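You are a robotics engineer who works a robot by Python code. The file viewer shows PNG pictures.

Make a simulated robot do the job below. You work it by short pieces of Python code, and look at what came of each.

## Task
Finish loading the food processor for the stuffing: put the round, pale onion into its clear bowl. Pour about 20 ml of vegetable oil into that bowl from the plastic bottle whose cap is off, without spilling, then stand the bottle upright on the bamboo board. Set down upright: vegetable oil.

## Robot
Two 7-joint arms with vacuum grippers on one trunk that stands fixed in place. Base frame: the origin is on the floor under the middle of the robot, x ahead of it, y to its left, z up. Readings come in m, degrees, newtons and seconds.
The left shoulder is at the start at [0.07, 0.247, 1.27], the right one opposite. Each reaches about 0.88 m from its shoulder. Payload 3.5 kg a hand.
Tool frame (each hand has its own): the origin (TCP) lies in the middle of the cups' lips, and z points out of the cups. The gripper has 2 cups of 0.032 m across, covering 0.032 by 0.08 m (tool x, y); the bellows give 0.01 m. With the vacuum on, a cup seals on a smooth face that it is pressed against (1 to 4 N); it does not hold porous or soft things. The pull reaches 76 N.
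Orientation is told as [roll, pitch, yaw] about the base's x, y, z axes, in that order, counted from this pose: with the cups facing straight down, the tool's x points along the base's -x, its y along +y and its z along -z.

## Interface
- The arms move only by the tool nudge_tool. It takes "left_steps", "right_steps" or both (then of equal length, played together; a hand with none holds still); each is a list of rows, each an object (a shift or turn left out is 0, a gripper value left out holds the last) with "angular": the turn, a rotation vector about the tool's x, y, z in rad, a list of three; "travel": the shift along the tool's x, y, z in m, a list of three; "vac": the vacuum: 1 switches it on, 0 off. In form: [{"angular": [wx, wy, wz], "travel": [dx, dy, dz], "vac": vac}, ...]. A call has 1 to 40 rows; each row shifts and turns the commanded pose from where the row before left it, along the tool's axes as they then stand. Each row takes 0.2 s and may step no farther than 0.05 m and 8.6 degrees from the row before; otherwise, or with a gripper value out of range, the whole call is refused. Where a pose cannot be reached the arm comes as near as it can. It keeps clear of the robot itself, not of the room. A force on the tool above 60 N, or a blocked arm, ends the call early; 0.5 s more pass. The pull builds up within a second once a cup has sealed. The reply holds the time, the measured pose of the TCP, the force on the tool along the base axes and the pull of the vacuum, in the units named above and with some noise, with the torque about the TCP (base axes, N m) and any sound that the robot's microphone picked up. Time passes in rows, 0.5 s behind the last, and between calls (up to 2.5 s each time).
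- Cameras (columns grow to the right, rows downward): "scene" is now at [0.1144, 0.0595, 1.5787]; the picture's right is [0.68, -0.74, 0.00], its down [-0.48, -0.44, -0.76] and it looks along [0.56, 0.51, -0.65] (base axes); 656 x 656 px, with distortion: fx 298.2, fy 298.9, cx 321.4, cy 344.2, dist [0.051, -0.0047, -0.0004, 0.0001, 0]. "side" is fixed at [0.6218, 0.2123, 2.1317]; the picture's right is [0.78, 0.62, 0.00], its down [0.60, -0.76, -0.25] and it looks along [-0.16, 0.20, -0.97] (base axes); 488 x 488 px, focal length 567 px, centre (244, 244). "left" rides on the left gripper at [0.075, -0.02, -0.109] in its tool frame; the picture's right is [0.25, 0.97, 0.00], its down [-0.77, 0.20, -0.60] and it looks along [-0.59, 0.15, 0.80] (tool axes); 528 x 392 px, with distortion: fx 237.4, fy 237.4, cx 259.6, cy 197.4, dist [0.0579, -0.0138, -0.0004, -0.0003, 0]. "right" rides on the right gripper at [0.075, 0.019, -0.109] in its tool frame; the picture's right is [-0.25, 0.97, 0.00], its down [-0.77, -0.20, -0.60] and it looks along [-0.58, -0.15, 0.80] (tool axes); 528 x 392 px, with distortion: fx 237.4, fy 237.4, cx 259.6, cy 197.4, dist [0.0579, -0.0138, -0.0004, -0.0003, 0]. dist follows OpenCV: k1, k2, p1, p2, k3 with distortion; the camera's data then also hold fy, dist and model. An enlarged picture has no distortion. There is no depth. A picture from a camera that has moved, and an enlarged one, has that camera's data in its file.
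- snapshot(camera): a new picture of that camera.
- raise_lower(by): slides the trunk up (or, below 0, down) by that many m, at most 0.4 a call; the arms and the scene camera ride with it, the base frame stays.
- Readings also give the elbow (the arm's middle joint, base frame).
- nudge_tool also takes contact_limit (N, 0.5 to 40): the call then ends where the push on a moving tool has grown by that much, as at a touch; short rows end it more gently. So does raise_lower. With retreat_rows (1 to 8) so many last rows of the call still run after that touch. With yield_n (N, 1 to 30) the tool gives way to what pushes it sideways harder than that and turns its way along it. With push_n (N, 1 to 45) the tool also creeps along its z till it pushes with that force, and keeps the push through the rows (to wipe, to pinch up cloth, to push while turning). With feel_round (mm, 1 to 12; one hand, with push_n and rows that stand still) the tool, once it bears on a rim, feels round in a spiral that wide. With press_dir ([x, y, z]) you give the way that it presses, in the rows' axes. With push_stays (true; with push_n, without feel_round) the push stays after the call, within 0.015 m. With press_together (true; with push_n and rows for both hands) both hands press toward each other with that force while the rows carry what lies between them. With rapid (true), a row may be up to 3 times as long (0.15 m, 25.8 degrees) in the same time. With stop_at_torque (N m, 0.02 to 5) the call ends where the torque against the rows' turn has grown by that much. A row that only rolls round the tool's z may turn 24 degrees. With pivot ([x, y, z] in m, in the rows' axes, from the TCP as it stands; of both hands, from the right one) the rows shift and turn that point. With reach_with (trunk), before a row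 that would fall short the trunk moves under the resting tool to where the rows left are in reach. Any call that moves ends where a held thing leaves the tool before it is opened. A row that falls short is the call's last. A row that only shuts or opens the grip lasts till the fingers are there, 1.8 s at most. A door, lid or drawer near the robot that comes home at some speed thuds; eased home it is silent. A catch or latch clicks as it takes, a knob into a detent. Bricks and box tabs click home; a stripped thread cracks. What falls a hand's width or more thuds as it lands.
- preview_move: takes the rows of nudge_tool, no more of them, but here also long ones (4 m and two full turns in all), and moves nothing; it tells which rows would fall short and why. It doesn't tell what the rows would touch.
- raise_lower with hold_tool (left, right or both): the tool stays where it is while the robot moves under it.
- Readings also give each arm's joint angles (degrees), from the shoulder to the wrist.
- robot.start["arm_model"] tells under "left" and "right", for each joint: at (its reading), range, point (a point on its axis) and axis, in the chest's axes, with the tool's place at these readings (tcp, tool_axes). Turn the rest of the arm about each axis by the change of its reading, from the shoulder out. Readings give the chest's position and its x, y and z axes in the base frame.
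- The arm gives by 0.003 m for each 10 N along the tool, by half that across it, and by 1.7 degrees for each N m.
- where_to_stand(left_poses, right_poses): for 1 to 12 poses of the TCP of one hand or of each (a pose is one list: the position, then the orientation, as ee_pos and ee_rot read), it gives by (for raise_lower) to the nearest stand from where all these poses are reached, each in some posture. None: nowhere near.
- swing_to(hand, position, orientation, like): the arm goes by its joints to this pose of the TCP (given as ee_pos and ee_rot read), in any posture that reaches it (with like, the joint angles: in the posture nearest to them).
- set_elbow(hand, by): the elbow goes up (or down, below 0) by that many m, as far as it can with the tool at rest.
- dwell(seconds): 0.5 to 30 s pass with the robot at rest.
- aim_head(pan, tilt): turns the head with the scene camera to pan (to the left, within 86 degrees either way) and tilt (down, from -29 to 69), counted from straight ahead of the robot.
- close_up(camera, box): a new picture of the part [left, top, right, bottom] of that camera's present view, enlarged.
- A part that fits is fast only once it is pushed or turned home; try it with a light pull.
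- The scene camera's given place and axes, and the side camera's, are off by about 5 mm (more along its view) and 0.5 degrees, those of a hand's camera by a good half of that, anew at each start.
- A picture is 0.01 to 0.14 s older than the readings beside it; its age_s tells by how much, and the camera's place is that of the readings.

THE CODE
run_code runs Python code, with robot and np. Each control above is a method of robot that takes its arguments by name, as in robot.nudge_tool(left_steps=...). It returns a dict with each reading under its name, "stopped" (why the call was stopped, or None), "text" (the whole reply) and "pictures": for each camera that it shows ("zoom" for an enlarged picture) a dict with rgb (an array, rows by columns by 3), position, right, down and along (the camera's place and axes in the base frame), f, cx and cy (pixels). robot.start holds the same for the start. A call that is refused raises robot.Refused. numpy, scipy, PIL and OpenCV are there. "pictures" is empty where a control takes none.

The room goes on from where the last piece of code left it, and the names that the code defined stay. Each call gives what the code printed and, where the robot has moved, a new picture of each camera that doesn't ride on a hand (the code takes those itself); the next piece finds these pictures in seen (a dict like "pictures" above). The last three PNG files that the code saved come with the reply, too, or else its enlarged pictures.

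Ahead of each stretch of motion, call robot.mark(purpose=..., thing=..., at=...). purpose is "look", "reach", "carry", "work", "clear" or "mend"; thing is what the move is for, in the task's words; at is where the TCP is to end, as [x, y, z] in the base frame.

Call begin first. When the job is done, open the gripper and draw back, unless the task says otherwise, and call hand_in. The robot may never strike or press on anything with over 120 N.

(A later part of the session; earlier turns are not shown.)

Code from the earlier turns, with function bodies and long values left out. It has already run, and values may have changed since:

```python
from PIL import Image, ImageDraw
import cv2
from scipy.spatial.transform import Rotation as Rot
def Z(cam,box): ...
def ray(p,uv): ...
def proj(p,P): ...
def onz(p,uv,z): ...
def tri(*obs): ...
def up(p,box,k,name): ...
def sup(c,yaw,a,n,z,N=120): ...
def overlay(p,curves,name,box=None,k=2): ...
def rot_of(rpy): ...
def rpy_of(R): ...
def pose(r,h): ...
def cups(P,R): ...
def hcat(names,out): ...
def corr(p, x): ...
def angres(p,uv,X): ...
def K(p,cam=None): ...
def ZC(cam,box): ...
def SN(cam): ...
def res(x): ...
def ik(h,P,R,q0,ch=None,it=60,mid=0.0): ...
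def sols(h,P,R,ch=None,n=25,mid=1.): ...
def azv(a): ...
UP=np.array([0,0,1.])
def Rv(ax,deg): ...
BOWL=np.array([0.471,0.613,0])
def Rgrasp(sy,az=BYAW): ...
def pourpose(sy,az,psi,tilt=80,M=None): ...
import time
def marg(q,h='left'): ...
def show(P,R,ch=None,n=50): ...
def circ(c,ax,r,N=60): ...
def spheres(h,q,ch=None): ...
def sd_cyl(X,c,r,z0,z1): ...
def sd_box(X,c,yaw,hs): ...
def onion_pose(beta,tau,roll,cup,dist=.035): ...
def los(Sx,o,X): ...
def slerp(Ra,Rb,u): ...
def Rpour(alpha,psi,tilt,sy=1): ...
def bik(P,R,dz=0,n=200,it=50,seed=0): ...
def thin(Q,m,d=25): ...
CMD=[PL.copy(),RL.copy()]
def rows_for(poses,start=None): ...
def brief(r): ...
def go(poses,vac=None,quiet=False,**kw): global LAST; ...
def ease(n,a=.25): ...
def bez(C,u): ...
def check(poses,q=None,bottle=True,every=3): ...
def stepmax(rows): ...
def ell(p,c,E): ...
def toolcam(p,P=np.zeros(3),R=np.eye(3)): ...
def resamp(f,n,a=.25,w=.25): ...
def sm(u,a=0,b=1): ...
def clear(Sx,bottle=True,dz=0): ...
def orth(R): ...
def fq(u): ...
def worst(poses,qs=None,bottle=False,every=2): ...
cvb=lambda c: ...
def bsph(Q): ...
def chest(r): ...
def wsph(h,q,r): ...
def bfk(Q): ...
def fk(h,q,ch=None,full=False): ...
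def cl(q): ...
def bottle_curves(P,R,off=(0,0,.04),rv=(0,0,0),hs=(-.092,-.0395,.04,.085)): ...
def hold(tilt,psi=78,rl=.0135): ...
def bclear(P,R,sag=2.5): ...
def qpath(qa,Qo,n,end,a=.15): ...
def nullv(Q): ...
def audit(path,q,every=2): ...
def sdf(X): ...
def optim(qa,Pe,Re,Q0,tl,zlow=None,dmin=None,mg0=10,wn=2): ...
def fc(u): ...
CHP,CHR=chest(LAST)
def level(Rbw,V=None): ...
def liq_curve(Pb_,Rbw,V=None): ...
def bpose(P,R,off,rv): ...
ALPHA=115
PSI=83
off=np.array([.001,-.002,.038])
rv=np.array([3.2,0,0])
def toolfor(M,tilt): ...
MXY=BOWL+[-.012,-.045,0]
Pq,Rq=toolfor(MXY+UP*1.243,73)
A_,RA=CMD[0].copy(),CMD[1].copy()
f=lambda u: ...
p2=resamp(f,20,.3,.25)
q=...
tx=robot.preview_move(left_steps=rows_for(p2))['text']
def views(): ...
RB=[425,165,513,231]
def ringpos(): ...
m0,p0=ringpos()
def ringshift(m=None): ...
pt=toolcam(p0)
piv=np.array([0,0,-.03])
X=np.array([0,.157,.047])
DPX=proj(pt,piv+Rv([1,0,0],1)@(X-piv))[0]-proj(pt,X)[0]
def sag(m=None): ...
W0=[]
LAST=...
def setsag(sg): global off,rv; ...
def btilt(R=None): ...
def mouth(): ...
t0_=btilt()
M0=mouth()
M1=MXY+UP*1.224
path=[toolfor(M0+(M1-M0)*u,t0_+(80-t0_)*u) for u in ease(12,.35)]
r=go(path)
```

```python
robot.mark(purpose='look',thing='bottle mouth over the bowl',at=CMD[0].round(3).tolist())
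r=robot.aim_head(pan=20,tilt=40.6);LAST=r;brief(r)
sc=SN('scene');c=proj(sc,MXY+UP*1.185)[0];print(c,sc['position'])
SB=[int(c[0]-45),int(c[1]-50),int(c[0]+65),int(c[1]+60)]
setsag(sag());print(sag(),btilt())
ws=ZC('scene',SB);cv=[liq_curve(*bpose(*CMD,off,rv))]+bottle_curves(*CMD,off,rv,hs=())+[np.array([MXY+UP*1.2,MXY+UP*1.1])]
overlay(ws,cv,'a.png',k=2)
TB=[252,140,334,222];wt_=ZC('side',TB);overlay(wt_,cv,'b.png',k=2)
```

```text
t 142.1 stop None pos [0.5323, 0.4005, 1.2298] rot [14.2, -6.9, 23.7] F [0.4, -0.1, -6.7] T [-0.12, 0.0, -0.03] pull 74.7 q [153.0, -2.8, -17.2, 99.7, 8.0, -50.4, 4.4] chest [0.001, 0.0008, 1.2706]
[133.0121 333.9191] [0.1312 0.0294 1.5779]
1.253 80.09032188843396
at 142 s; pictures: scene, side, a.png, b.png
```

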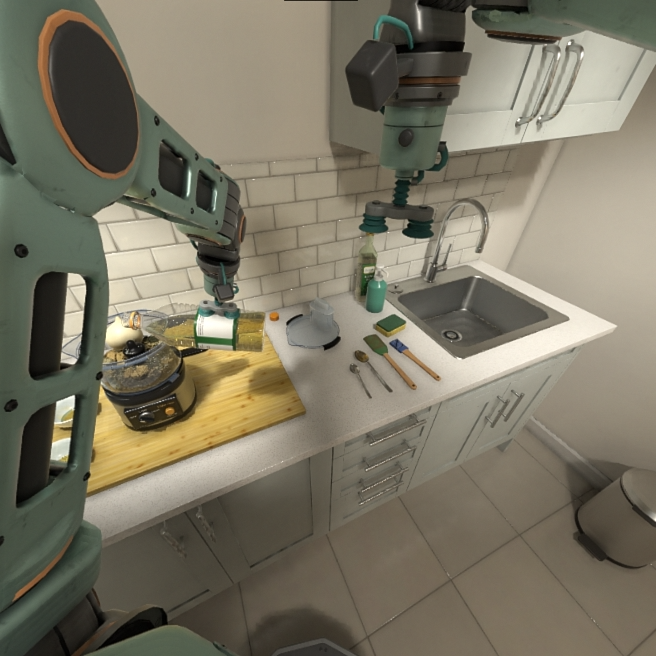

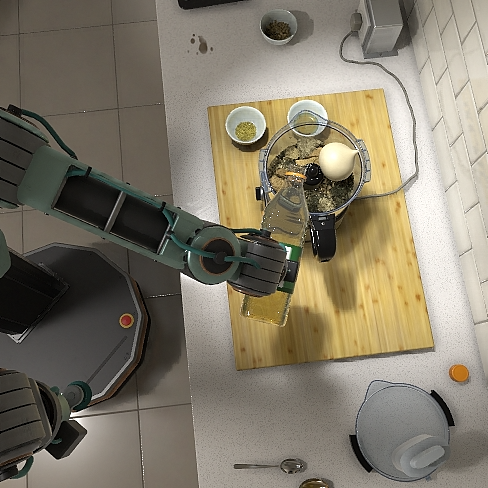

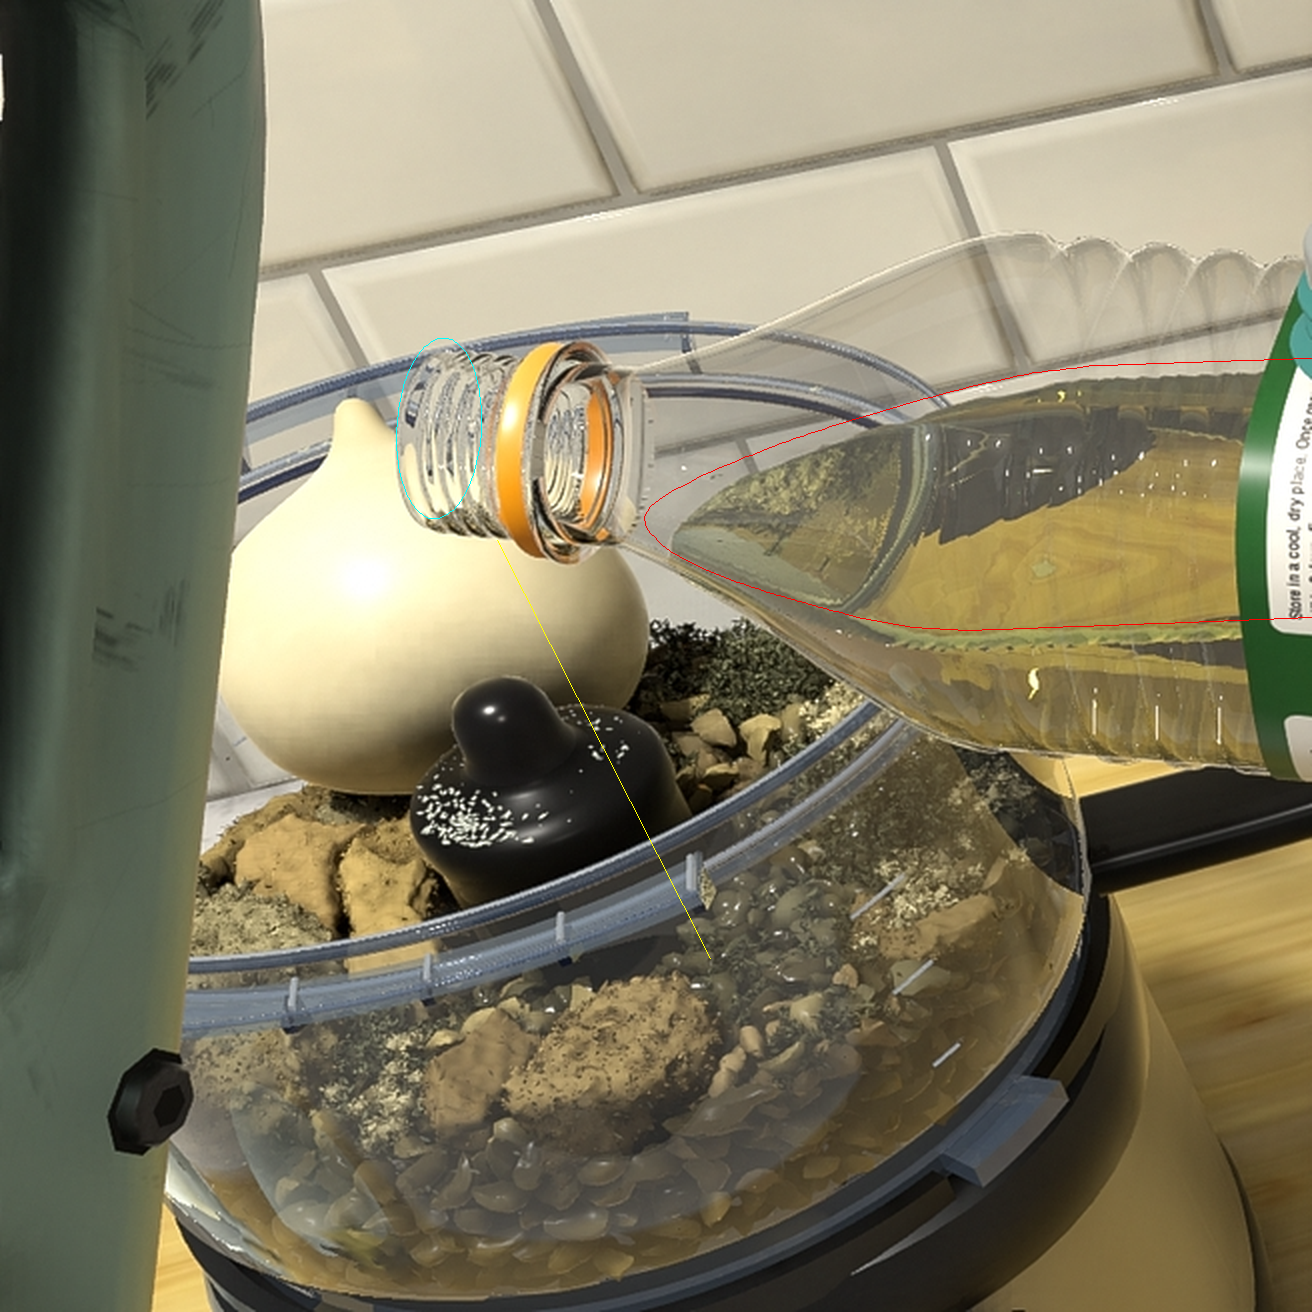

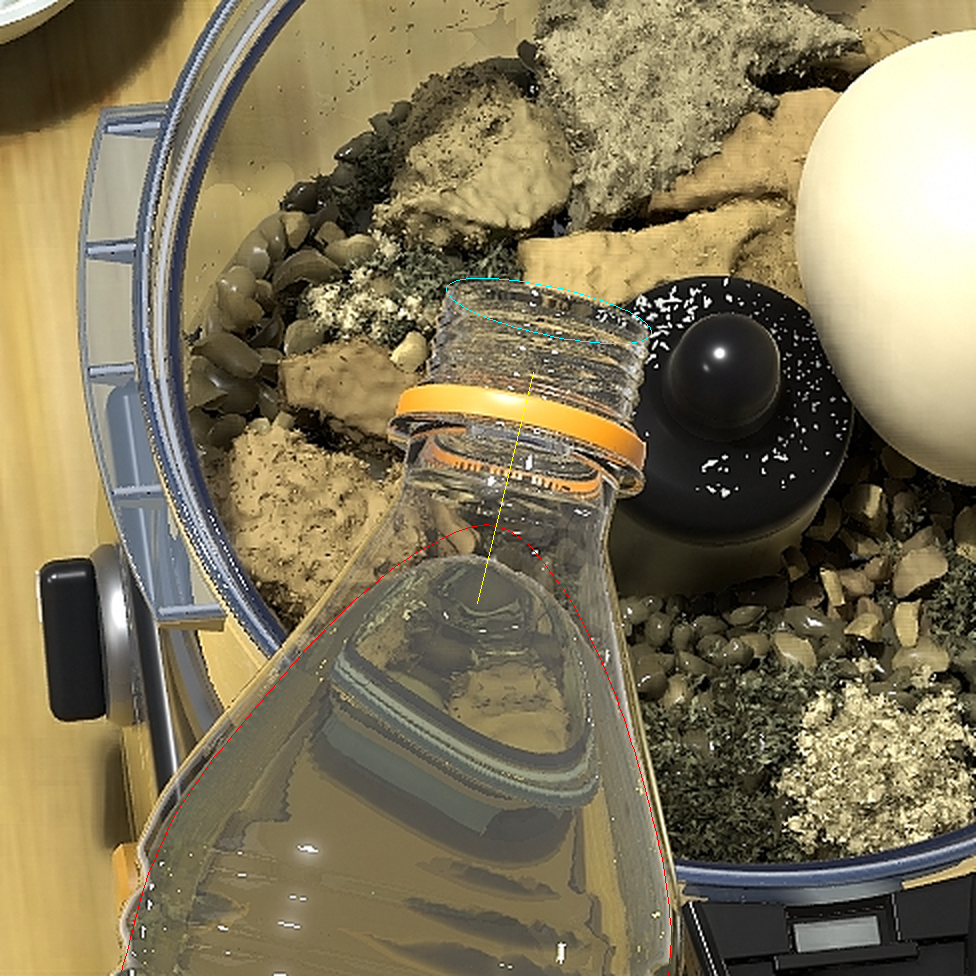

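```python
SB2=[166,278,276,388]
REC=[]
def stream_score(p):
    g=cv2.GaussianBlur(p['rgb'].astype(np.float32),(0,0),.8)[292:332,150:300]
    d=np.abs(g[:,2:]-g[:,:-2]).max(2);return float(np.median(d.max(1))),float(d.max())
def rec(r):
    a=Z('scene',SB);b=Z('scene',SB2);m,_=ringpos();sg=sag(m)
    tool_t=float(np.degrees(np.arccos(CMD[1][2,1])));meas=float(np.degrees(np.arccos(pose(r,'left')[1][2,1])))
    e=dict(t=r['time_s'],a=a,b=b,sag=sg,cmd=tool_t+3+sg,meas=meas+3+sg,sc=stream_score(a),r=r);REC.append(e)
    print(len(REC)-1,'t',e['t'],'cmd %.2f meas %.2f sag %.3f'%(e['cmd'],e['meas'],sg),np.round(e['sc'],1),r['left_ee_pos'],r['chest position'][1]);return e
M1=mouth();AXP=azv(ALPHA+90)
def tip(deg,n=1,dz=0):
    global M1
    P,R=CMD;us=ease(n,.4) if n>2 else np.arange(1,n+1)/n
    path=[(M1+Rv(AXP,deg*u)@(P-M1)+UP*dz*u,Rv(AXP,deg*u)@R) for u in us];M1=M1+UP*dz
    return go(path,quiet=True)
e=rec(LAST);b0=e['sc']
robot.mark(purpose='work',thing='pour vegetable oil into the bowl',at=toolfor(M1,83)[0].round(3).tolist())
assert b0[1]<20
while REC[-1]['cmd']<83.4:
    e=rec(tip(.35 if REC[-1]['cmd']<81.5 else .18))
    if e['sc'][1]>b0[1]+8 or e['sc'][0]>b0[0]+4 or abs(e['r']['chest position'][1])>.01:break
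if REC[-1]['sc'][0]>15:
    g=cv2.GaussianBlur(REC[-1]['a']['rgb'].astype(np.float32),(0,0),.8)[300:325,150:300];d=np.abs(g[:,2:]-g[:,:-2]).max(2)>12
    wd=np.median([np.ptp(np.where(x)[0]) if x.any() else 0 for x in d]);print('width px',wd)
    if wd>17: e=rec(tip(-2,2))
def strip(idx,box=(170,150,420,450),k=2,name='a.png'):
    Image.fromarray(np.hstack([REC[i]['a']['rgb'][box[1]:box[3],box[0]:box[2]] for i in idx])).resize(((box[2]-box[0])*len(idx)*k,(box[3]-box[1])*k),Image.LANCZOS).save(name)
strip([-3,-2,-1]);Image.fromarray(REC[-1]['b']['rgb']).resize((1312,1312),Image.LANCZOS).save('b.png')
```

```text
0 t 142.1 cmd 80.13 meas 80.16 sag 1.252 [7.4 9.6] [0.5323, 0.4005, 1.2298] 0.0008
1 t 142.8 cmd 80.49 meas 80.36 sag 1.260 [7.4 9. ] [0.5334, 0.4, 1.2312] 0.0008
2 t 143.4 cmd 80.86 meas 80.78 sag 1.281 [ 7.8 10.8] [0.5334, 0.3993, 1.234] 0.0008
3 t 144.3 cmd 81.22 meas 81.10 sag 1.297 [7.8 9.1] [0.5323, 0.3992, 1.2351] 0.0008
4 t 145.0 cmd 81.59 meas 81.30 sag 1.312 [ 8.1 11. ] [0.5334, 0.4005, 1.2355] 0.0007
5 t 145.7 cmd 81.79 meas 81.62 sag 1.334 [7.5 9.7] [0.5333, 0.3997, 1.2359] 0.0007
6 t 146.5 cmd 81.99 meas 81.85 sag 1.356 [7.5 9.4] [0.533, 0.4002, 1.2366] 0.001
7 t 147.1 cmd 82.19 meas 81.87 sag 1.376 [7.5 9.2] [0.5327, 0.4, 1.2368] 0.0009
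8 t 147.7 cmd 82.39 meas 82.18 sag 1.389 [7.3 9.6] [0.5334, 0.3996, 1.237] 0.0008
9 t 148.5 cmd 82.59 meas 82.61 sag 1.417 [ 8.1 10.5] [0.532, 0.4022, 1.2383] 0.0007
10 t 148.9 cmd 82.78 meas 82.61 sag 1.424 [7.3 9.9] [0.5321, 0.4021, 1.2383] 0.0007
11 t 149.4 cmd 82.98 meas 82.92 sag 1.440 [ 7.8 10.1] [0.5324, 0.4014, 1.2395] 0.0008
12 t 150.2 cmd 83.17 meas 82.93 sag 1.451 [6.9 9.4] [0.5317, 0.4016, 1.2392] 0.0009
13 t 150.8 cmd 83.38 meas 83.16 sag 1.482 [ 7.2 51.8] [0.5317, 0.4018, 1.2396] 0.0007
at 151 s; pictures: scene, side, a.png, b.png
```

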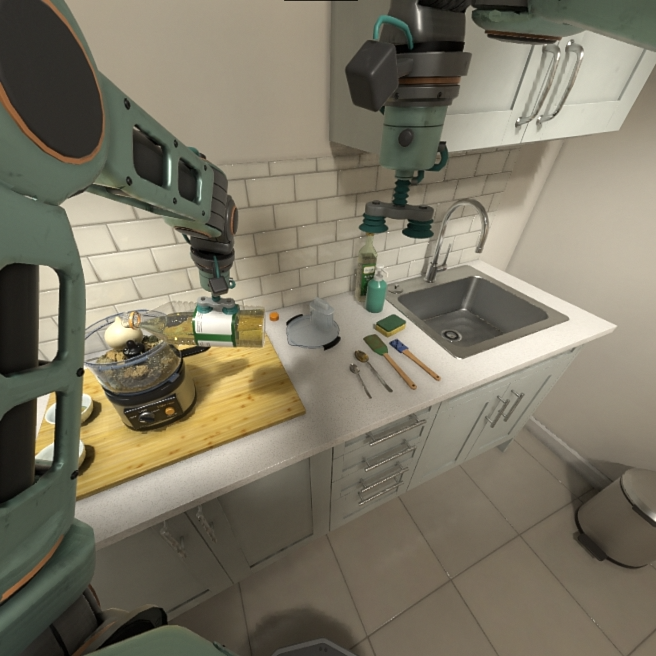

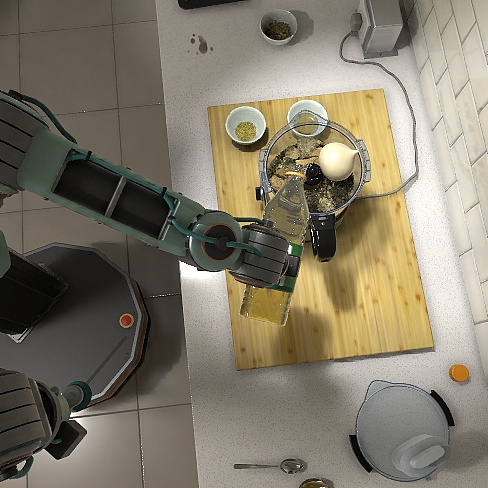

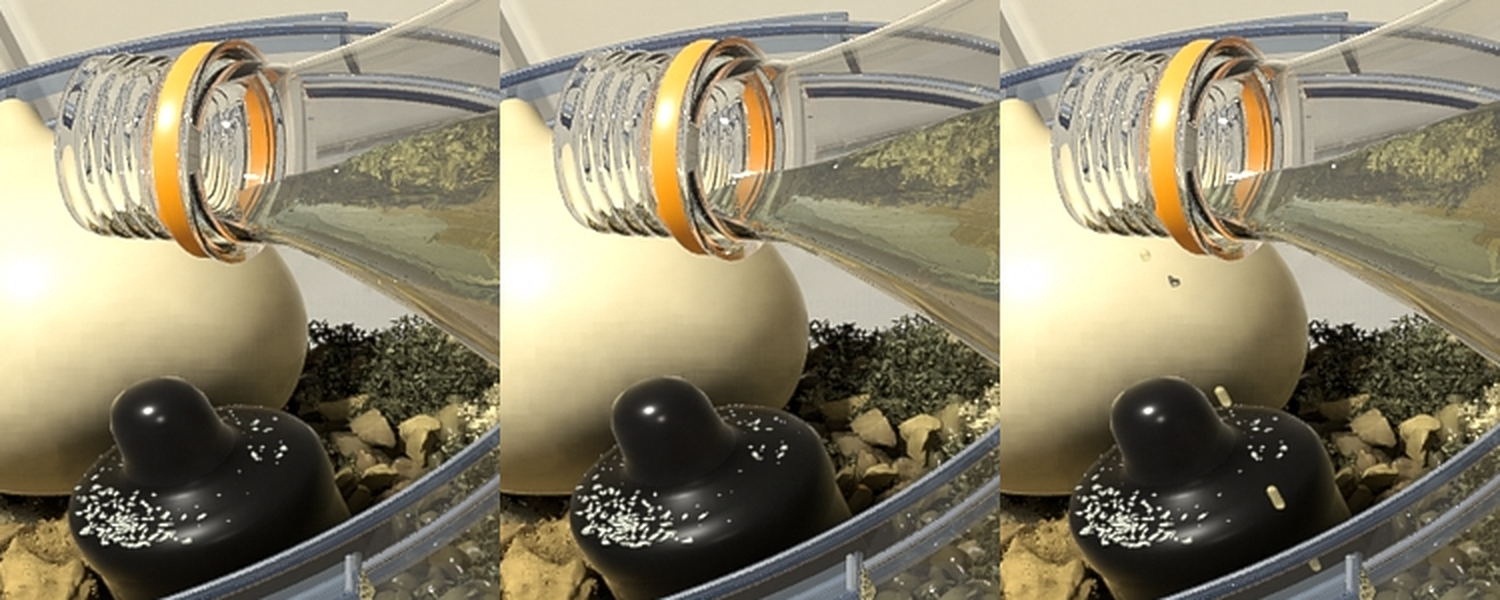

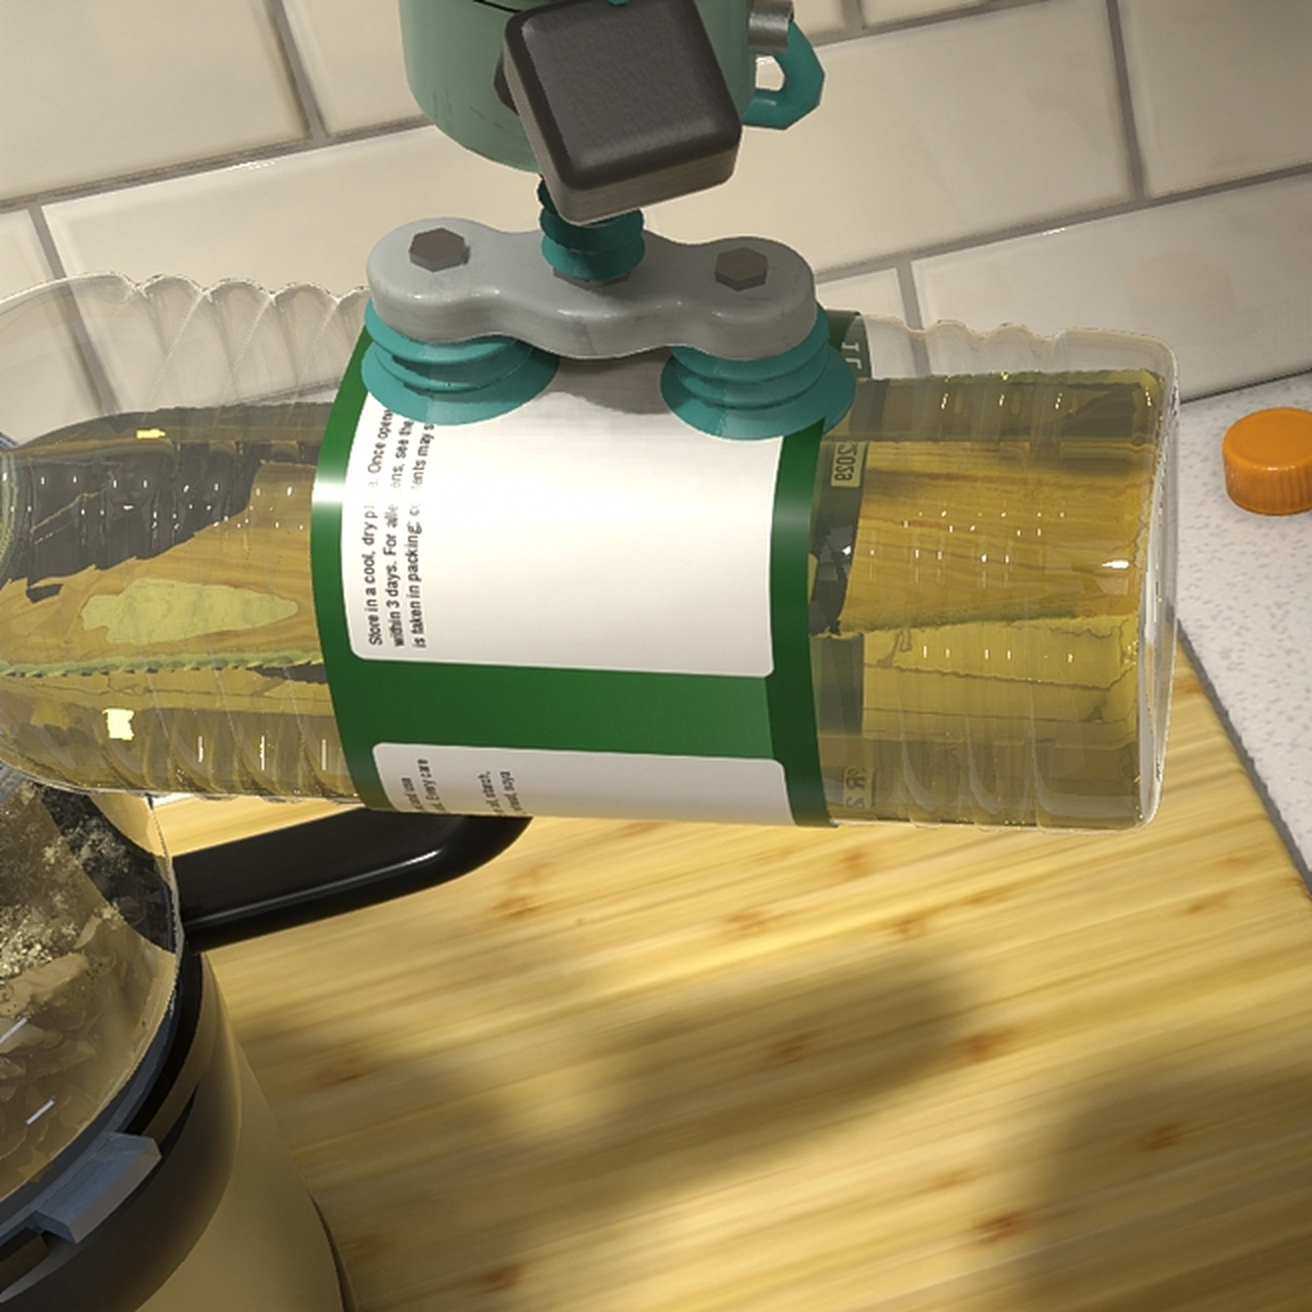

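```python
def gray(p): return cv2.cvtColor(p['rgb'],cv2.COLOR_RGB2GRAY).astype(np.float32)
def blue(p): return p['rgb'][...,2].astype(np.float32)
refb=REC[12]['b'];x0,y0,x1,y1=168,222,402,400
tmpl=gray(refb)[y0:y1,x0:x1]
def edge_y(ch,x,ylo,yhi):
    col=ch[ylo:yhi,x-1:x+2].mean(1);d=col[:-2]-col[2:];d=np.convolve(d,[.25,.5,.25],'same');i=int(np.argmax(d[3:-3]))+3
    w=np.maximum(d[i-3:i+4]-.25*d[i],0);return ylo+1+i+(w*np.arange(-3,4)).sum()/w.sum()
XL=np.arange(92,160,2);XR=np.arange(440,560,2)
def gauge(p):
    g=gray(p);mt=cv2.matchTemplate(g[y0-60:y1+60,x0-30:x1+30],tmpl,cv2.TM_CCOEFF_NORMED);loc=cv2.minMaxLoc(mt)[3]
    wm=np.array([[1,0,x0-30+loc[0]],[0,1,y0-60+loc[1]]],np.float32)
    v,wm=cv2.findTransformECC(tmpl,g,wm,cv2.MOTION_AFFINE,(3,100,1e-6),None,3)
    inv=cv2.invertAffineTransform(wm);ch=blue(p);o=[]
    dy=(wm@[110,0,1])[1]-y0
    for XS,yc in((XL,204),(XR,187)):
        ys=np.array([edge_y(ch,x,int(yc+dy-14),int(yc+dy+16)) for x in XS]);q=np.c_[XS,ys,np.ones(len(XS))]@inv.T
        xm=XS.mean()-x0;res_=q[:,1]+.045*(q[:,0]-xm);m=np.median(res_);k=np.abs(res_-m)<2;o.append(res_[k].mean()+y0)
    return o[0],o[1],np.degrees(np.arctan2(wm[1,0],wm[0,0])),v
G=np.array([gauge(e['b']) for e in REC])
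for e,g_ in zip(REC,G):print(e['t'],round(e['cmd'],2),round(e['meas'],2),g_.round(2))
A=np.polyfit(G[:,1],G[:,0],1);wl=1/(1-A[0]);print('weight left',wl,(wl*G[:,0]+(1-wl)*G[:,1]).round(2))
# px per ml from the model
setsag(REC[-1]['sag']);pbk=K(refb,'scene');Pb_,Rb_=bpose(*CMD,off,rv)
def far(V):
    q=proj(pbk,liq_curve(Pb_,Rb_,V));o=[]
    for xm in(XL.mean(),XR.mean()):
        k=q[np.abs(q[:,0]-xm)<25];k=k[k[:,1]<k[:,1].mean()];o.append(np.polyval(np.polyfit(k[:,0],k[:,1],1),xm))
    return np.array(o)
for V in(730,700,680,660,640):print(V,far(V),level(Rb_,V))
print([(t,round(hold(t,83))) for t in(82,83,83.2,84)])
```

```text
142.1 80.13 80.16 [202.07 175.83   1.88   1.  ]
142.8 80.49 80.36 [203.93 177.57   1.71   1.  ]
143.4 80.86 80.78 [204.52 179.     1.53   1.  ]
144.3 81.22 81.1 [203.21 180.94   1.24   1.  ]
145.0 81.59 81.3 [203.32 180.81   1.05   1.  ]
145.7 81.79 81.62 [204.51 182.04   0.87   1.  ]
146.5 81.99 81.85 [203.03 183.58   0.61   1.  ]
147.1 82.19 81.87 [202.03 184.25   0.6    1.  ]
147.7 82.39 82.18 [202.96 185.83   0.41   1.  ]
148.5 82.59 82.61 [204.09 186.58   0.22   1.  ]
148.9 82.78 82.61 [201.73 186.39   0.2    1.  ]
149.4 82.98 82.92 [202.88 187.19   0.01   1.  ]
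150.2 83.17 82.93 [202.04 188.09   0.01   1.  ]
150.8 83.38 83.16 [202.65 188.43  -0.18   1.  ]
weight left 0.9285127428354321 [200.19 202.05 202.69 201.62 201.72 202.9  201.64 200.76 201.73 202.83 200.64 201.76 201.04 201.64]
730 [194.0585 180.9982] 0.02218367537738152
700 [197.6336 184.3499] 0.020517037937916142
680 [199.9756 186.5686] 0.019425223902426257
660 [202.3496 188.8297] 0.01831958272661735
640 [204.7601 191.1327] 0.01719926003000673
[(82, 736), (83, 687), (83.2, 677), (84, 637)]
at 151 s; pictures: none, as the robot has not moved
```

```python
cl_=np.polyfit(G[3:13,2],G[3:13,0],1);cr_=np.polyfit(G[3:13,2],G[3:13,1],1)
cl_=np.polyfit(G[:,2],G[:,0],1);cr_=np.polyfit(G[:,2],G[:,1],1)
def ml(g_): return np.array([(g_[0]-np.polyval(cl_,g_[2]))/.118,(g_[1]-np.polyval(cr_,g_[2]))/.113])
print(cl_,cr_,np.array([ml(g_) for g_ in G]).T.round(0))
def watch(n,sec=1.0,stop=18):
    global LAST
    for i in range(n):
        r=robot.dwell(seconds=sec);LAST=r;e=rec(r);e['g']=gauge(e['b']);e['ml']=ml(e['g']);print('      ml',e['ml'].round(1),'rot',round(e['g'][2],2),'F',r['left_mean force'][2])
        last=[x['ml'].mean() for x in REC[-2:] if 'ml' in x]
        if np.mean(last)>=stop:
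            e=rec(tip(-2.5,3));print('tipped back');return True
    return False
n0=len(REC);done=watch(1,.5) or watch(3)
strip(list(range(n0,len(REC))),(200,230,370,480),2)
```

```text
[  0.4842 202.7179] [ -5.9888 187.6768] [[-13.   3.   9.  -1.   1.  12.   0.  -8.   0.  11.  -9.   1.  -6.   0.]
 [ -5.   1.   4.   6.  -5.  -4.  -4.   2.   6.   2.  -1.  -4.   4.  -3.]]
14 t 151.8 cmd 83.40 meas 83.28 sag 1.503 [7.  9.2] [0.5318, 0.4019, 1.2396] 0.0009
      ml [-5.3  2.1] rot -0.23 F -6.78
15 t 152.8 cmd 83.44 meas 83.32 sag 1.541 [7.  9.4] [0.5317, 0.4019, 1.2396] 0.0008
      ml [-5.6  1.7] rot -0.24 F -6.6
16 t 153.8 cmd 83.46 meas 83.35 sag 1.567 [7.  9.6] [0.5317, 0.4019, 1.2396] 0.0008
      ml [-6.1  1.4] rot -0.26 F -6.48
17 t 154.8 cmd 83.48 meas 83.37 sag 1.585 [7.5 9.9] [0.5317, 0.4019, 1.2396] 0.0008
      ml [-6.6  1. ] rot -0.28 F -6.5
at 155 s; pictures: scene, side, a.png
```

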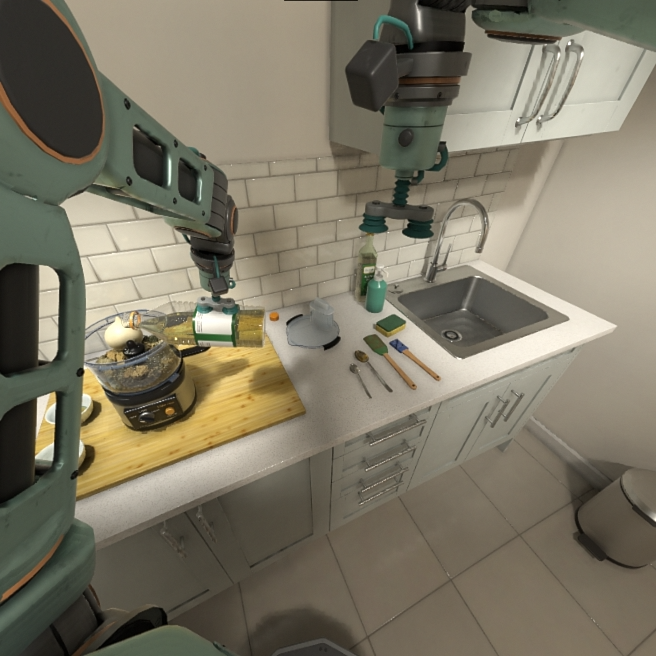

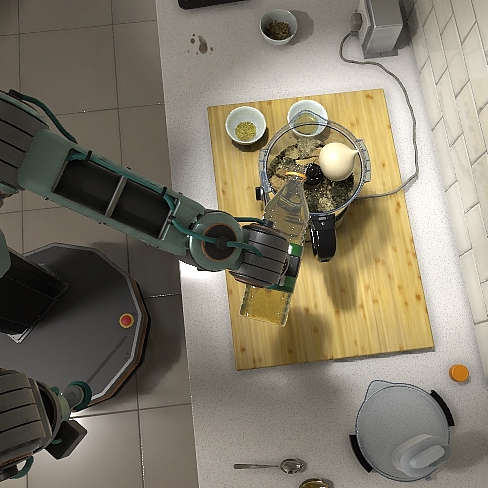

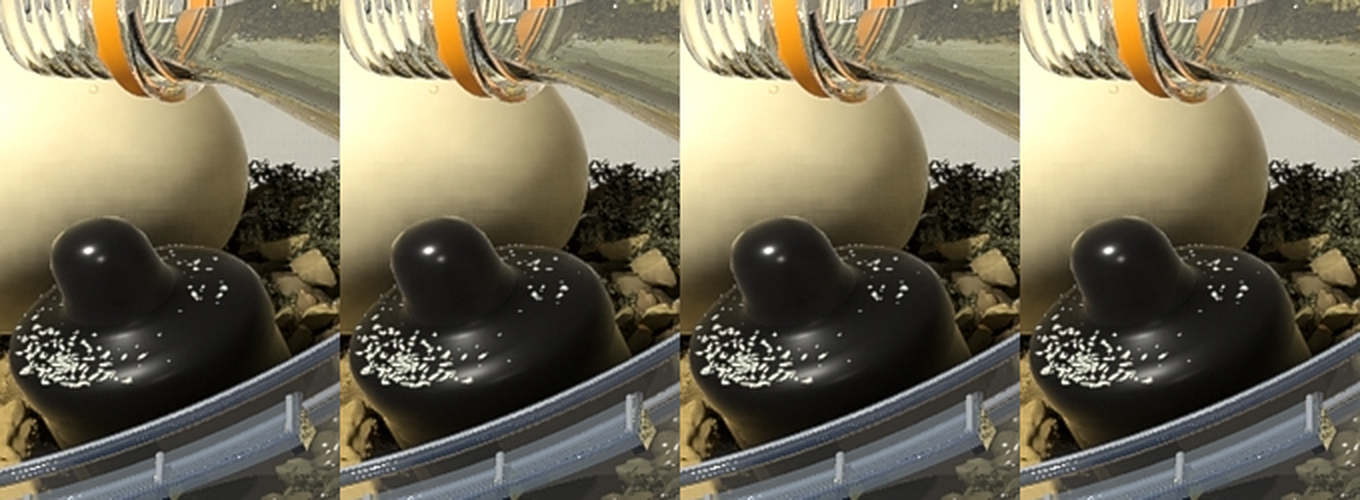

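```python
_ml=ml;mb=np.mean([e['ml'] for e in REC[16:18]],0)
def ml(g_): return _ml(g_)-mb
for e in REC[14:]:e['ml']=ml(e['g'])
def drops(p,ref=REC[17]['a']):
    d=np.abs(cv2.GaussianBlur(gray(p),(0,0),1)-cv2.GaussianBlur(gray(ref),(0,0),1))[355:412,283:325];return int((d>35).sum())
n0=len(REC);done=False
while REC[-1]['cmd']<84.4:
    e=rec(tip(.14,3));e['g']=gauge(e['b']);e['ml']=ml(e['g']);print('      ml',e['ml'].round(1),'rot',round(e['g'][2],2),'drops',drops(e['a']))
    if e['sc'][1]>20 or drops(e['a'])>8 or e['ml'].mean()>12:break
done=watch(2,.7,15)
strip(list(range(max(n0,len(REC)-5),len(REC))),(200,230,350,480),2)
```

```text
18 t 155.5 cmd 83.63 meas 83.38 sag 1.595 [ 7.3 46.4] [0.5325, 0.4023, 1.2399] 0.0009
      ml [13.1  8.9] rot -0.29 drops 185
19 t 156.4 cmd 83.67 meas 83.41 sag 1.629 [ 8.5 58.7] [0.5325, 0.4023, 1.2399] 0.0008
      ml [9.1 8. ] rot -0.3 F -6.65
20 t 157.4 cmd 83.68 meas 83.43 sag 1.648 [7.1 8.8] [0.5325, 0.4023, 1.2399] 0.0008
      ml [11.4 11.4] rot -0.32 F -6.52
at 158 s; pictures: scene, side, a.png
```

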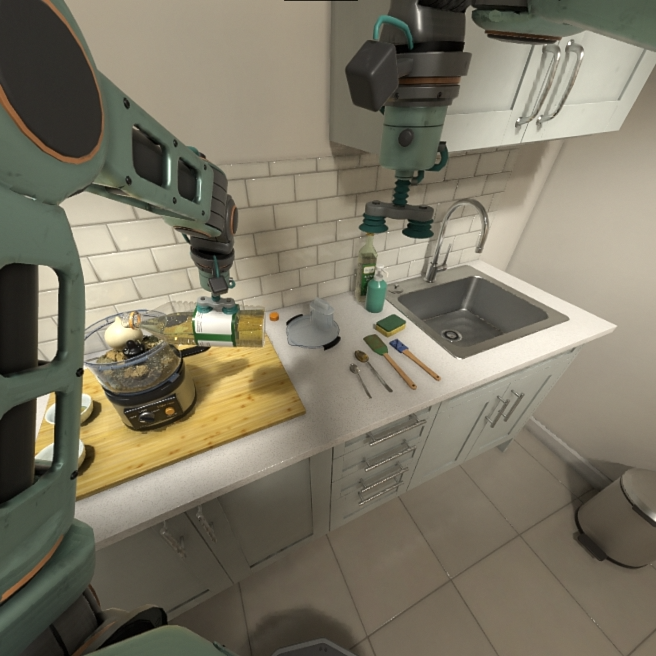

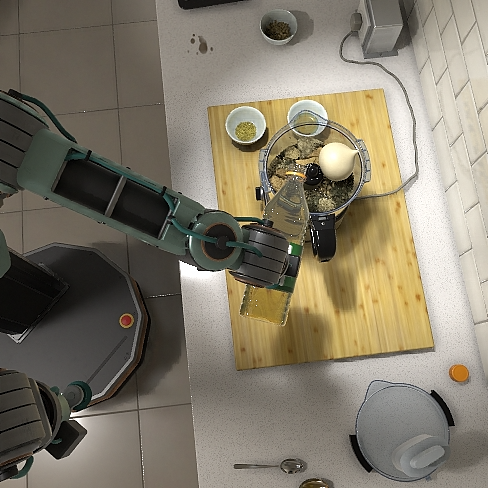

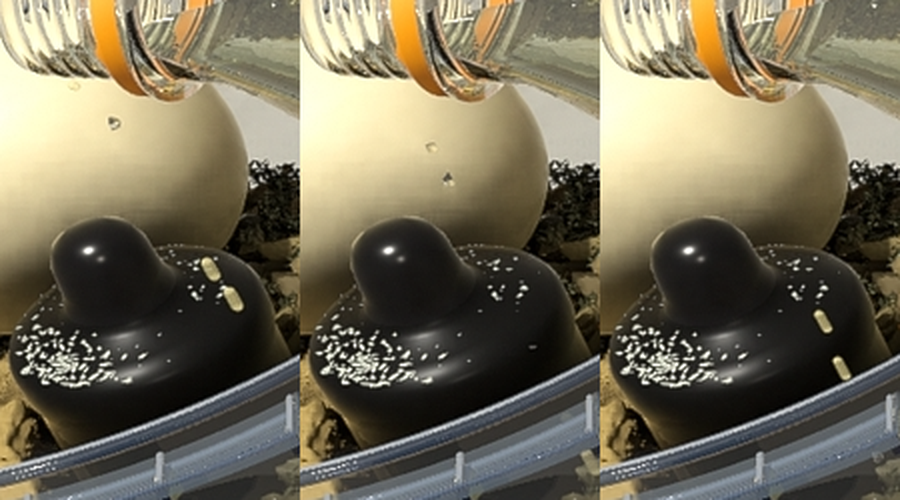

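```python
def track(p,box,ref=refb):
    g=gray(p);t=gray(ref)[box[1]:box[3],box[0]:box[2]]
    X0,Y0=max(0,box[0]-25),box[1]-45;mt=cv2.matchTemplate(g[Y0:box[3]+45,X0:box[2]+25],t,cv2.TM_CCOEFF_NORMED);loc=cv2.minMaxLoc(mt)[3]
    wm=np.array([[1,0,X0+loc[0]],[0,1,Y0+loc[1]]],np.float32);v,wm=cv2.findTransformECC(t,g,wm,cv2.MOTION_TRANSLATION,(3,100,1e-6),None,3);return wm[:,2]-box[:2]
for i,e in enumerate(REC):
    R=pose(e['r'],'left')[1];g_=gauge(e['b']);ch=blue(e['b'])
    tl_=track(e['b'],(170,315,230,385));tr_=track(e['b'],(340,320,400,392));tb=track(e['b'],(200,108,240,140));tb2=track(e['b'],(352,118,392,150))
    yl=np.mean([edge_y(ch,x,int(190+tl_[1]),int(220+tl_[1])) for x in XL]);yr=np.median([edge_y(ch,x,int(172+tl_[1]),int(204+tl_[1]))+.04*(x-500) for x in XR])
    print(i,e['t'],'roll %.2f'%np.degrees(np.arcsin(R[2,0])),'meas %.2f'%e['meas'],'ml',ml(g_).round(1),'far %.2f %.2f'%(yl,yr),'label',tl_.round(2),tr_.round(2),'bolts',tb.round(2),tb2.round(2),'cxy',e['b']['cx'],e['b']['cy'])
Image.fromarray(np.vstack([REC[i]['b']['rgb'][160:350,40:600] for i in(17,18,20)])).resize((1120,1140),Image.LANCZOS).save('a.png')
strip([17,18,19,20],(290,170,470,330),2,'b.png')
```

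```text
0 142.1 roll -6.90 meas 80.16 ml [-6.9 -6.4] far 218.77 205.13 label [ 4.67 16.51] [ 3.58 21.67] bolts [13.07 19.82] [ 9.18 24.5 ] cxy 923.4 394.4
1 142.8 roll -6.90 meas 80.36 ml [9.6 0.1] far 218.44 203.65 label [ 7.97 14.33] [ 6.76 19.01] bolts [15.81 17.5 ] [13.46 22.06] cxy 923.4 394.4
2 143.4 roll -6.70 meas 80.78 ml [15.3  3.1] far 215.85 200.45 label [ 6.18 11.49] [ 5.41 15.77] bolts [13.32 13.97] [11.78 18.11] cxy 923.4 394.4
3 144.3 roll -6.90 meas 81.10 ml [5.4 5.1] far 211.41 197.46 label [5.21 8.32] [ 4.76 11.79] bolts [11.03 10.18] [ 9.63 13.59] cxy 923.4 394.4
4 145.0 roll -6.70 meas 81.30 ml [ 7.2 -6.6] far 209.37 193.62 label [2.08 6.21] [1.55 9.14] bolts [7.03 7.84] [ 5.76 10.82] cxy 923.4 394.4
5 145.7 roll -6.70 meas 81.62 ml [18.  -4.8] far 209.89 193.18 label [4.46 5.62] [4.1  8.11] bolts [8.77 6.85] [7.75 9.42] cxy 923.4 394.4
6 146.5 roll -7.10 meas 81.85 ml [ 6.5 -4.9] far 207.04 192.12 label [5.5  3.78] [4.93 5.45] bolts [8.28 5.15] [7.27 6.79] cxy 923.4 394.4
7 147.1 roll -7.10 meas 81.87 ml [-1.9  0.4] far 206.13 192.71 label [4.81 3.9 ] [4.4  5.54] bolts [7.51 5.07] [6.67 6.7 ] cxy 923.4 394.4
8 147.7 roll -6.90 meas 82.18 ml [6.7 4.4] far 205.98 192.21 label [4.47 3.27] [4.16 4.41] bolts [6.4  4.01] [5.77 5.22] cxy 923.4 394.4
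9 148.5 roll -7.00 meas 82.61 ml [17.   0.7] far 206.46 190.78 label [0.72 2.6 ] [0.62 3.22] bolts [1.72 3.03] [1.47 3.67] cxy 923.4 394.4
10 148.9 roll -7.00 meas 82.61 ml [-2.8 -2. ] far 204.15 190.42 label [1.23 2.47] [1.05 3.  ] bolts [2.13 2.87] [1.85 3.49] cxy 923.4 394.4
11 149.4 roll -6.80 meas 82.92 ml [ 7.7 -5.1] far 204.54 189.10 label [0.7  1.76] [0.65 1.78] bolts [0.72 1.79] [0.69 1.86] cxy 923.4 394.4
12 150.2 roll -6.80 meas 82.93 ml [0.6 3.1] far 202.10 188.13 label [ 0.02 -0.  ] [-0. -0.] bolts [-0.  0.] [-0.04  0.01] cxy 923.4 394.4
13 150.8 roll -6.80 meas 83.16 ml [ 6.5 -4.1] far 201.99 186.63 label [-0.9  -0.63] [-0.82 -1.16] bolts [-1.69 -0.94] [-1.56 -1.37] cxy 923.4 394.4
14 151.8 roll -6.80 meas 83.28 ml [1.1 0.9] far 201.22 187.14 label [-0.43 -0.6 ] [-0.43 -1.29] bolts [-1.42 -0.89] [-1.32 -1.47] cxy 923.4 394.4
15 152.8 roll -6.80 meas 83.32 ml [0.7 0.4] far 201.19 187.06 label [-0.36 -0.61] [-0.36 -1.33] bolts [-1.43 -0.91] [-1.31 -1.51] cxy 923.4 394.4
16 153.8 roll -6.80 meas 83.35 ml [0.3 0.2] far 201.32 187.08 label [-0.28 -0.55] [-0.31 -1.34] bolts [-1.43 -0.85] [-1.33 -1.52] cxy 923.4 394.4
17 154.8 roll -6.80 meas 83.37 ml [-0.3 -0.2] far 201.15 187.07 label [-0.19 -0.57] [-0.22 -1.35] bolts [-1.42 -0.83] [-1.28 -1.53] cxy 923.4 394.4
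18 155.5 roll -6.80 meas 83.38 ml [13.1  8.9] far 201.55 186.80 label [-1.28 -1.55] [-1.14 -2.39] bolts [-2.56 -2.13] [-2.23 -2.84] cxy 923.4 394.4
19 156.4 roll -6.80 meas 83.41 ml [9.1 8. ] far 201.28 186.95 label [-1.11 -1.42] [-0.96 -2.3 ] bolts [-2.47 -2.  ] [-2.11 -2.71] cxy 923.4 394.4
20 157.4 roll -6.80 meas 83.43 ml [11.4 11.4] far 201.64 187.37 label [-1.08 -1.42] [-0.91 -2.32] bolts [-2.51 -2.  ] [-2.13 -2.73] cxy 923.4 394.4
at 158 s; pictures: a.png, b.png
```

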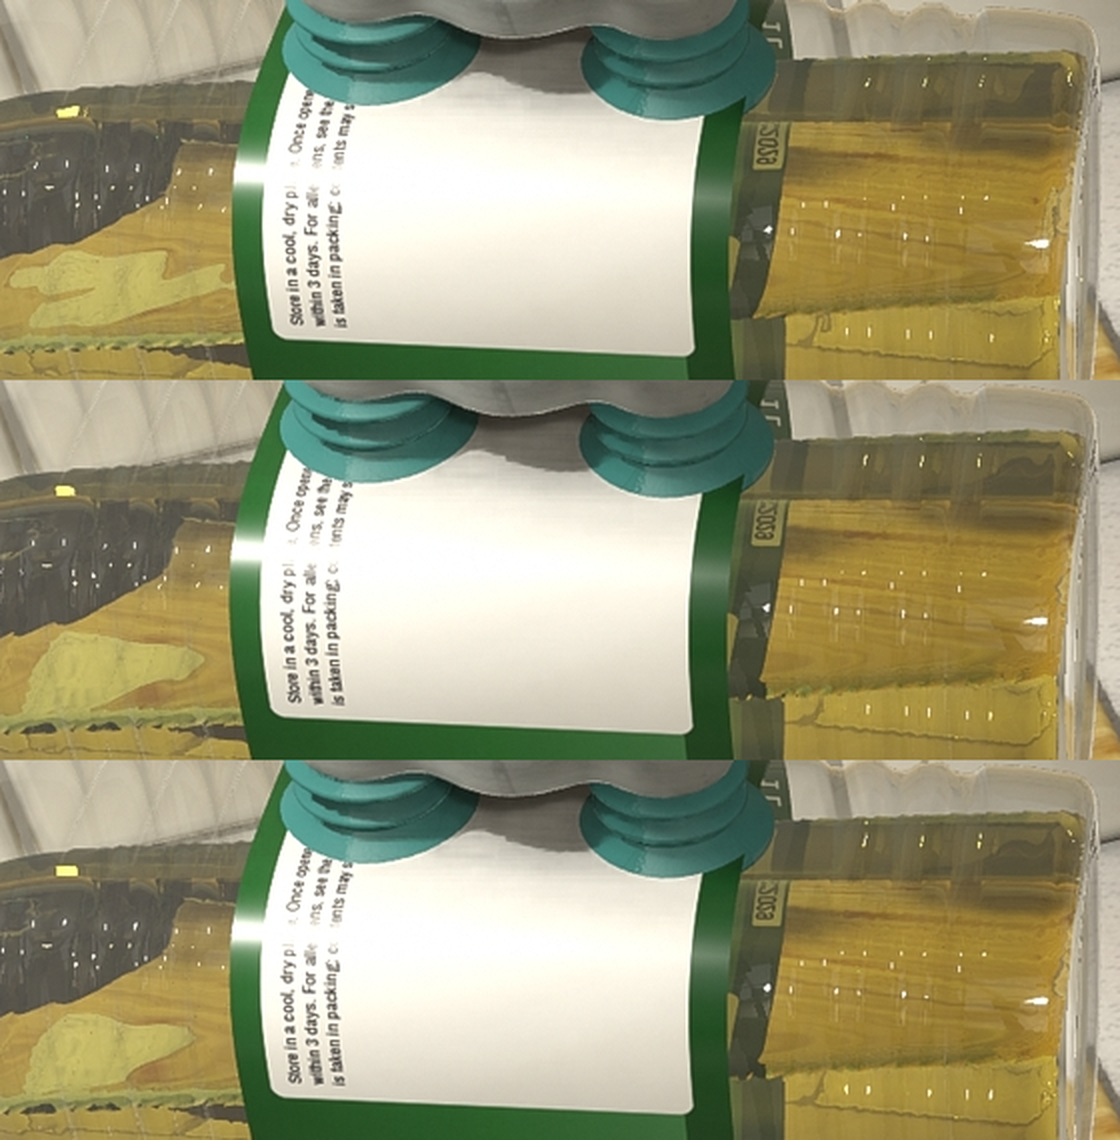

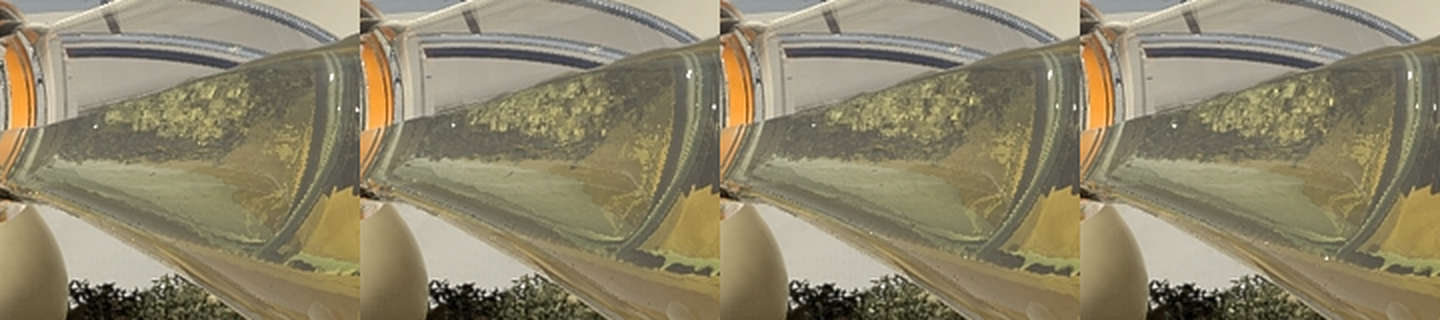

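```python
n0=len(REC)
while LAST['time_s']<166.5:
    r=robot.dwell(seconds=.5);LAST=r;e=rec(r);e['g']=gauge(e['b']);e['ml']=_ml(e['g']);print('      ml',e['ml'].round(1),'rot',round(e['g'][2],2),'F',r['left_mean force'][2],'drops',drops(e['a']))
    if e['sc'][0]>15 and drops(e['a'])>450:
        e=rec(tip(-2.5,3));print('tipped back');break
def grid(idx,name,box=(225,255,345,445),k=2,cols=6):
    ims=[REC[i]['a']['rgb'][box[1]:box[3],box[0]:box[2]] for i in idx]
    while len(ims)%cols:ims.append(ims[0]*0)
    im=np.vstack([np.hstack(ims[j:j+cols]) for j in range(0,len(ims),cols)]);Image.fromarray(im).resize((im.shape[1]*k,im.shape[0]*k),Image.LANCZOS).save(name)
grid(range(n0,len(REC)),'a.png')
```

```text
21 t 160.5 cmd 83.78 meas 83.52 sag 1.743 [ 7.5 18.8] [0.5324, 0.4023, 1.2399] 0.0008
      ml [ 3.7 12.5] rot -0.37 F -6.76 drops 43
22 t 161.3 cmd 83.79 meas 83.53 sag 1.754 [ 7.6 51.1] [0.5324, 0.4023, 1.2399] 0.0008
      ml [ 4.1 13.4] rot -0.39 F -6.32 drops 0
23 t 162.1 cmd 83.82 meas 83.56 sag 1.781 [ 8.2 60.7] [0.5325, 0.4023, 1.2399] 0.0008
      ml [ 5.  13.8] rot -0.4 F -6.62 drops 91
24 t 162.8 cmd 83.84 meas 83.58 sag 1.801 [ 7.4 14.7] [0.5324, 0.4023, 1.2399] 0.0008
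      ml [ 5.2 13.8] rot -0.41 F -6.57 drops 0
25 t 163.6 cmd 83.86 meas 83.60 sag 1.823 [ 7.8 20.6] [0.5324, 0.4023, 1.2399] 0.0008
      ml [ 5.1 13.7] rot -0.43 F -6.74 drops 59
26 t 164.3 cmd 83.88 meas 83.62 sag 1.840 [ 8.5 45.2] [0.5324, 0.4023, 1.2399] 0.0008
      ml [ 4.3 13.7] rot -0.44 F -6.86 drops 0
27 t 165.0 cmd 83.89 meas 83.64 sag 1.858 [7.  9.7] [0.5325, 0.4023, 1.2399] 0.0008
      ml [ 4.7 13.8] rot -0.45 F -7.03 drops 181
28 t 165.8 cmd 83.90 meas 83.65 sag 1.867 [ 8.2 27.5] [0.5324, 0.4023, 1.2399] 0.0008
      ml [ 5.4 13.9] rot -0.47 F -7.16 drops 154
29 t 166.5 cmd 83.92 meas 83.66 sag 1.884 [ 8.5 67.5] [0.5324, 0.4023, 1.2399] 0.0008
      ml [ 6.2 13.8] rot -0.48 F -6.97 drops 174
at 167 s; pictures: scene, side, a.png
```

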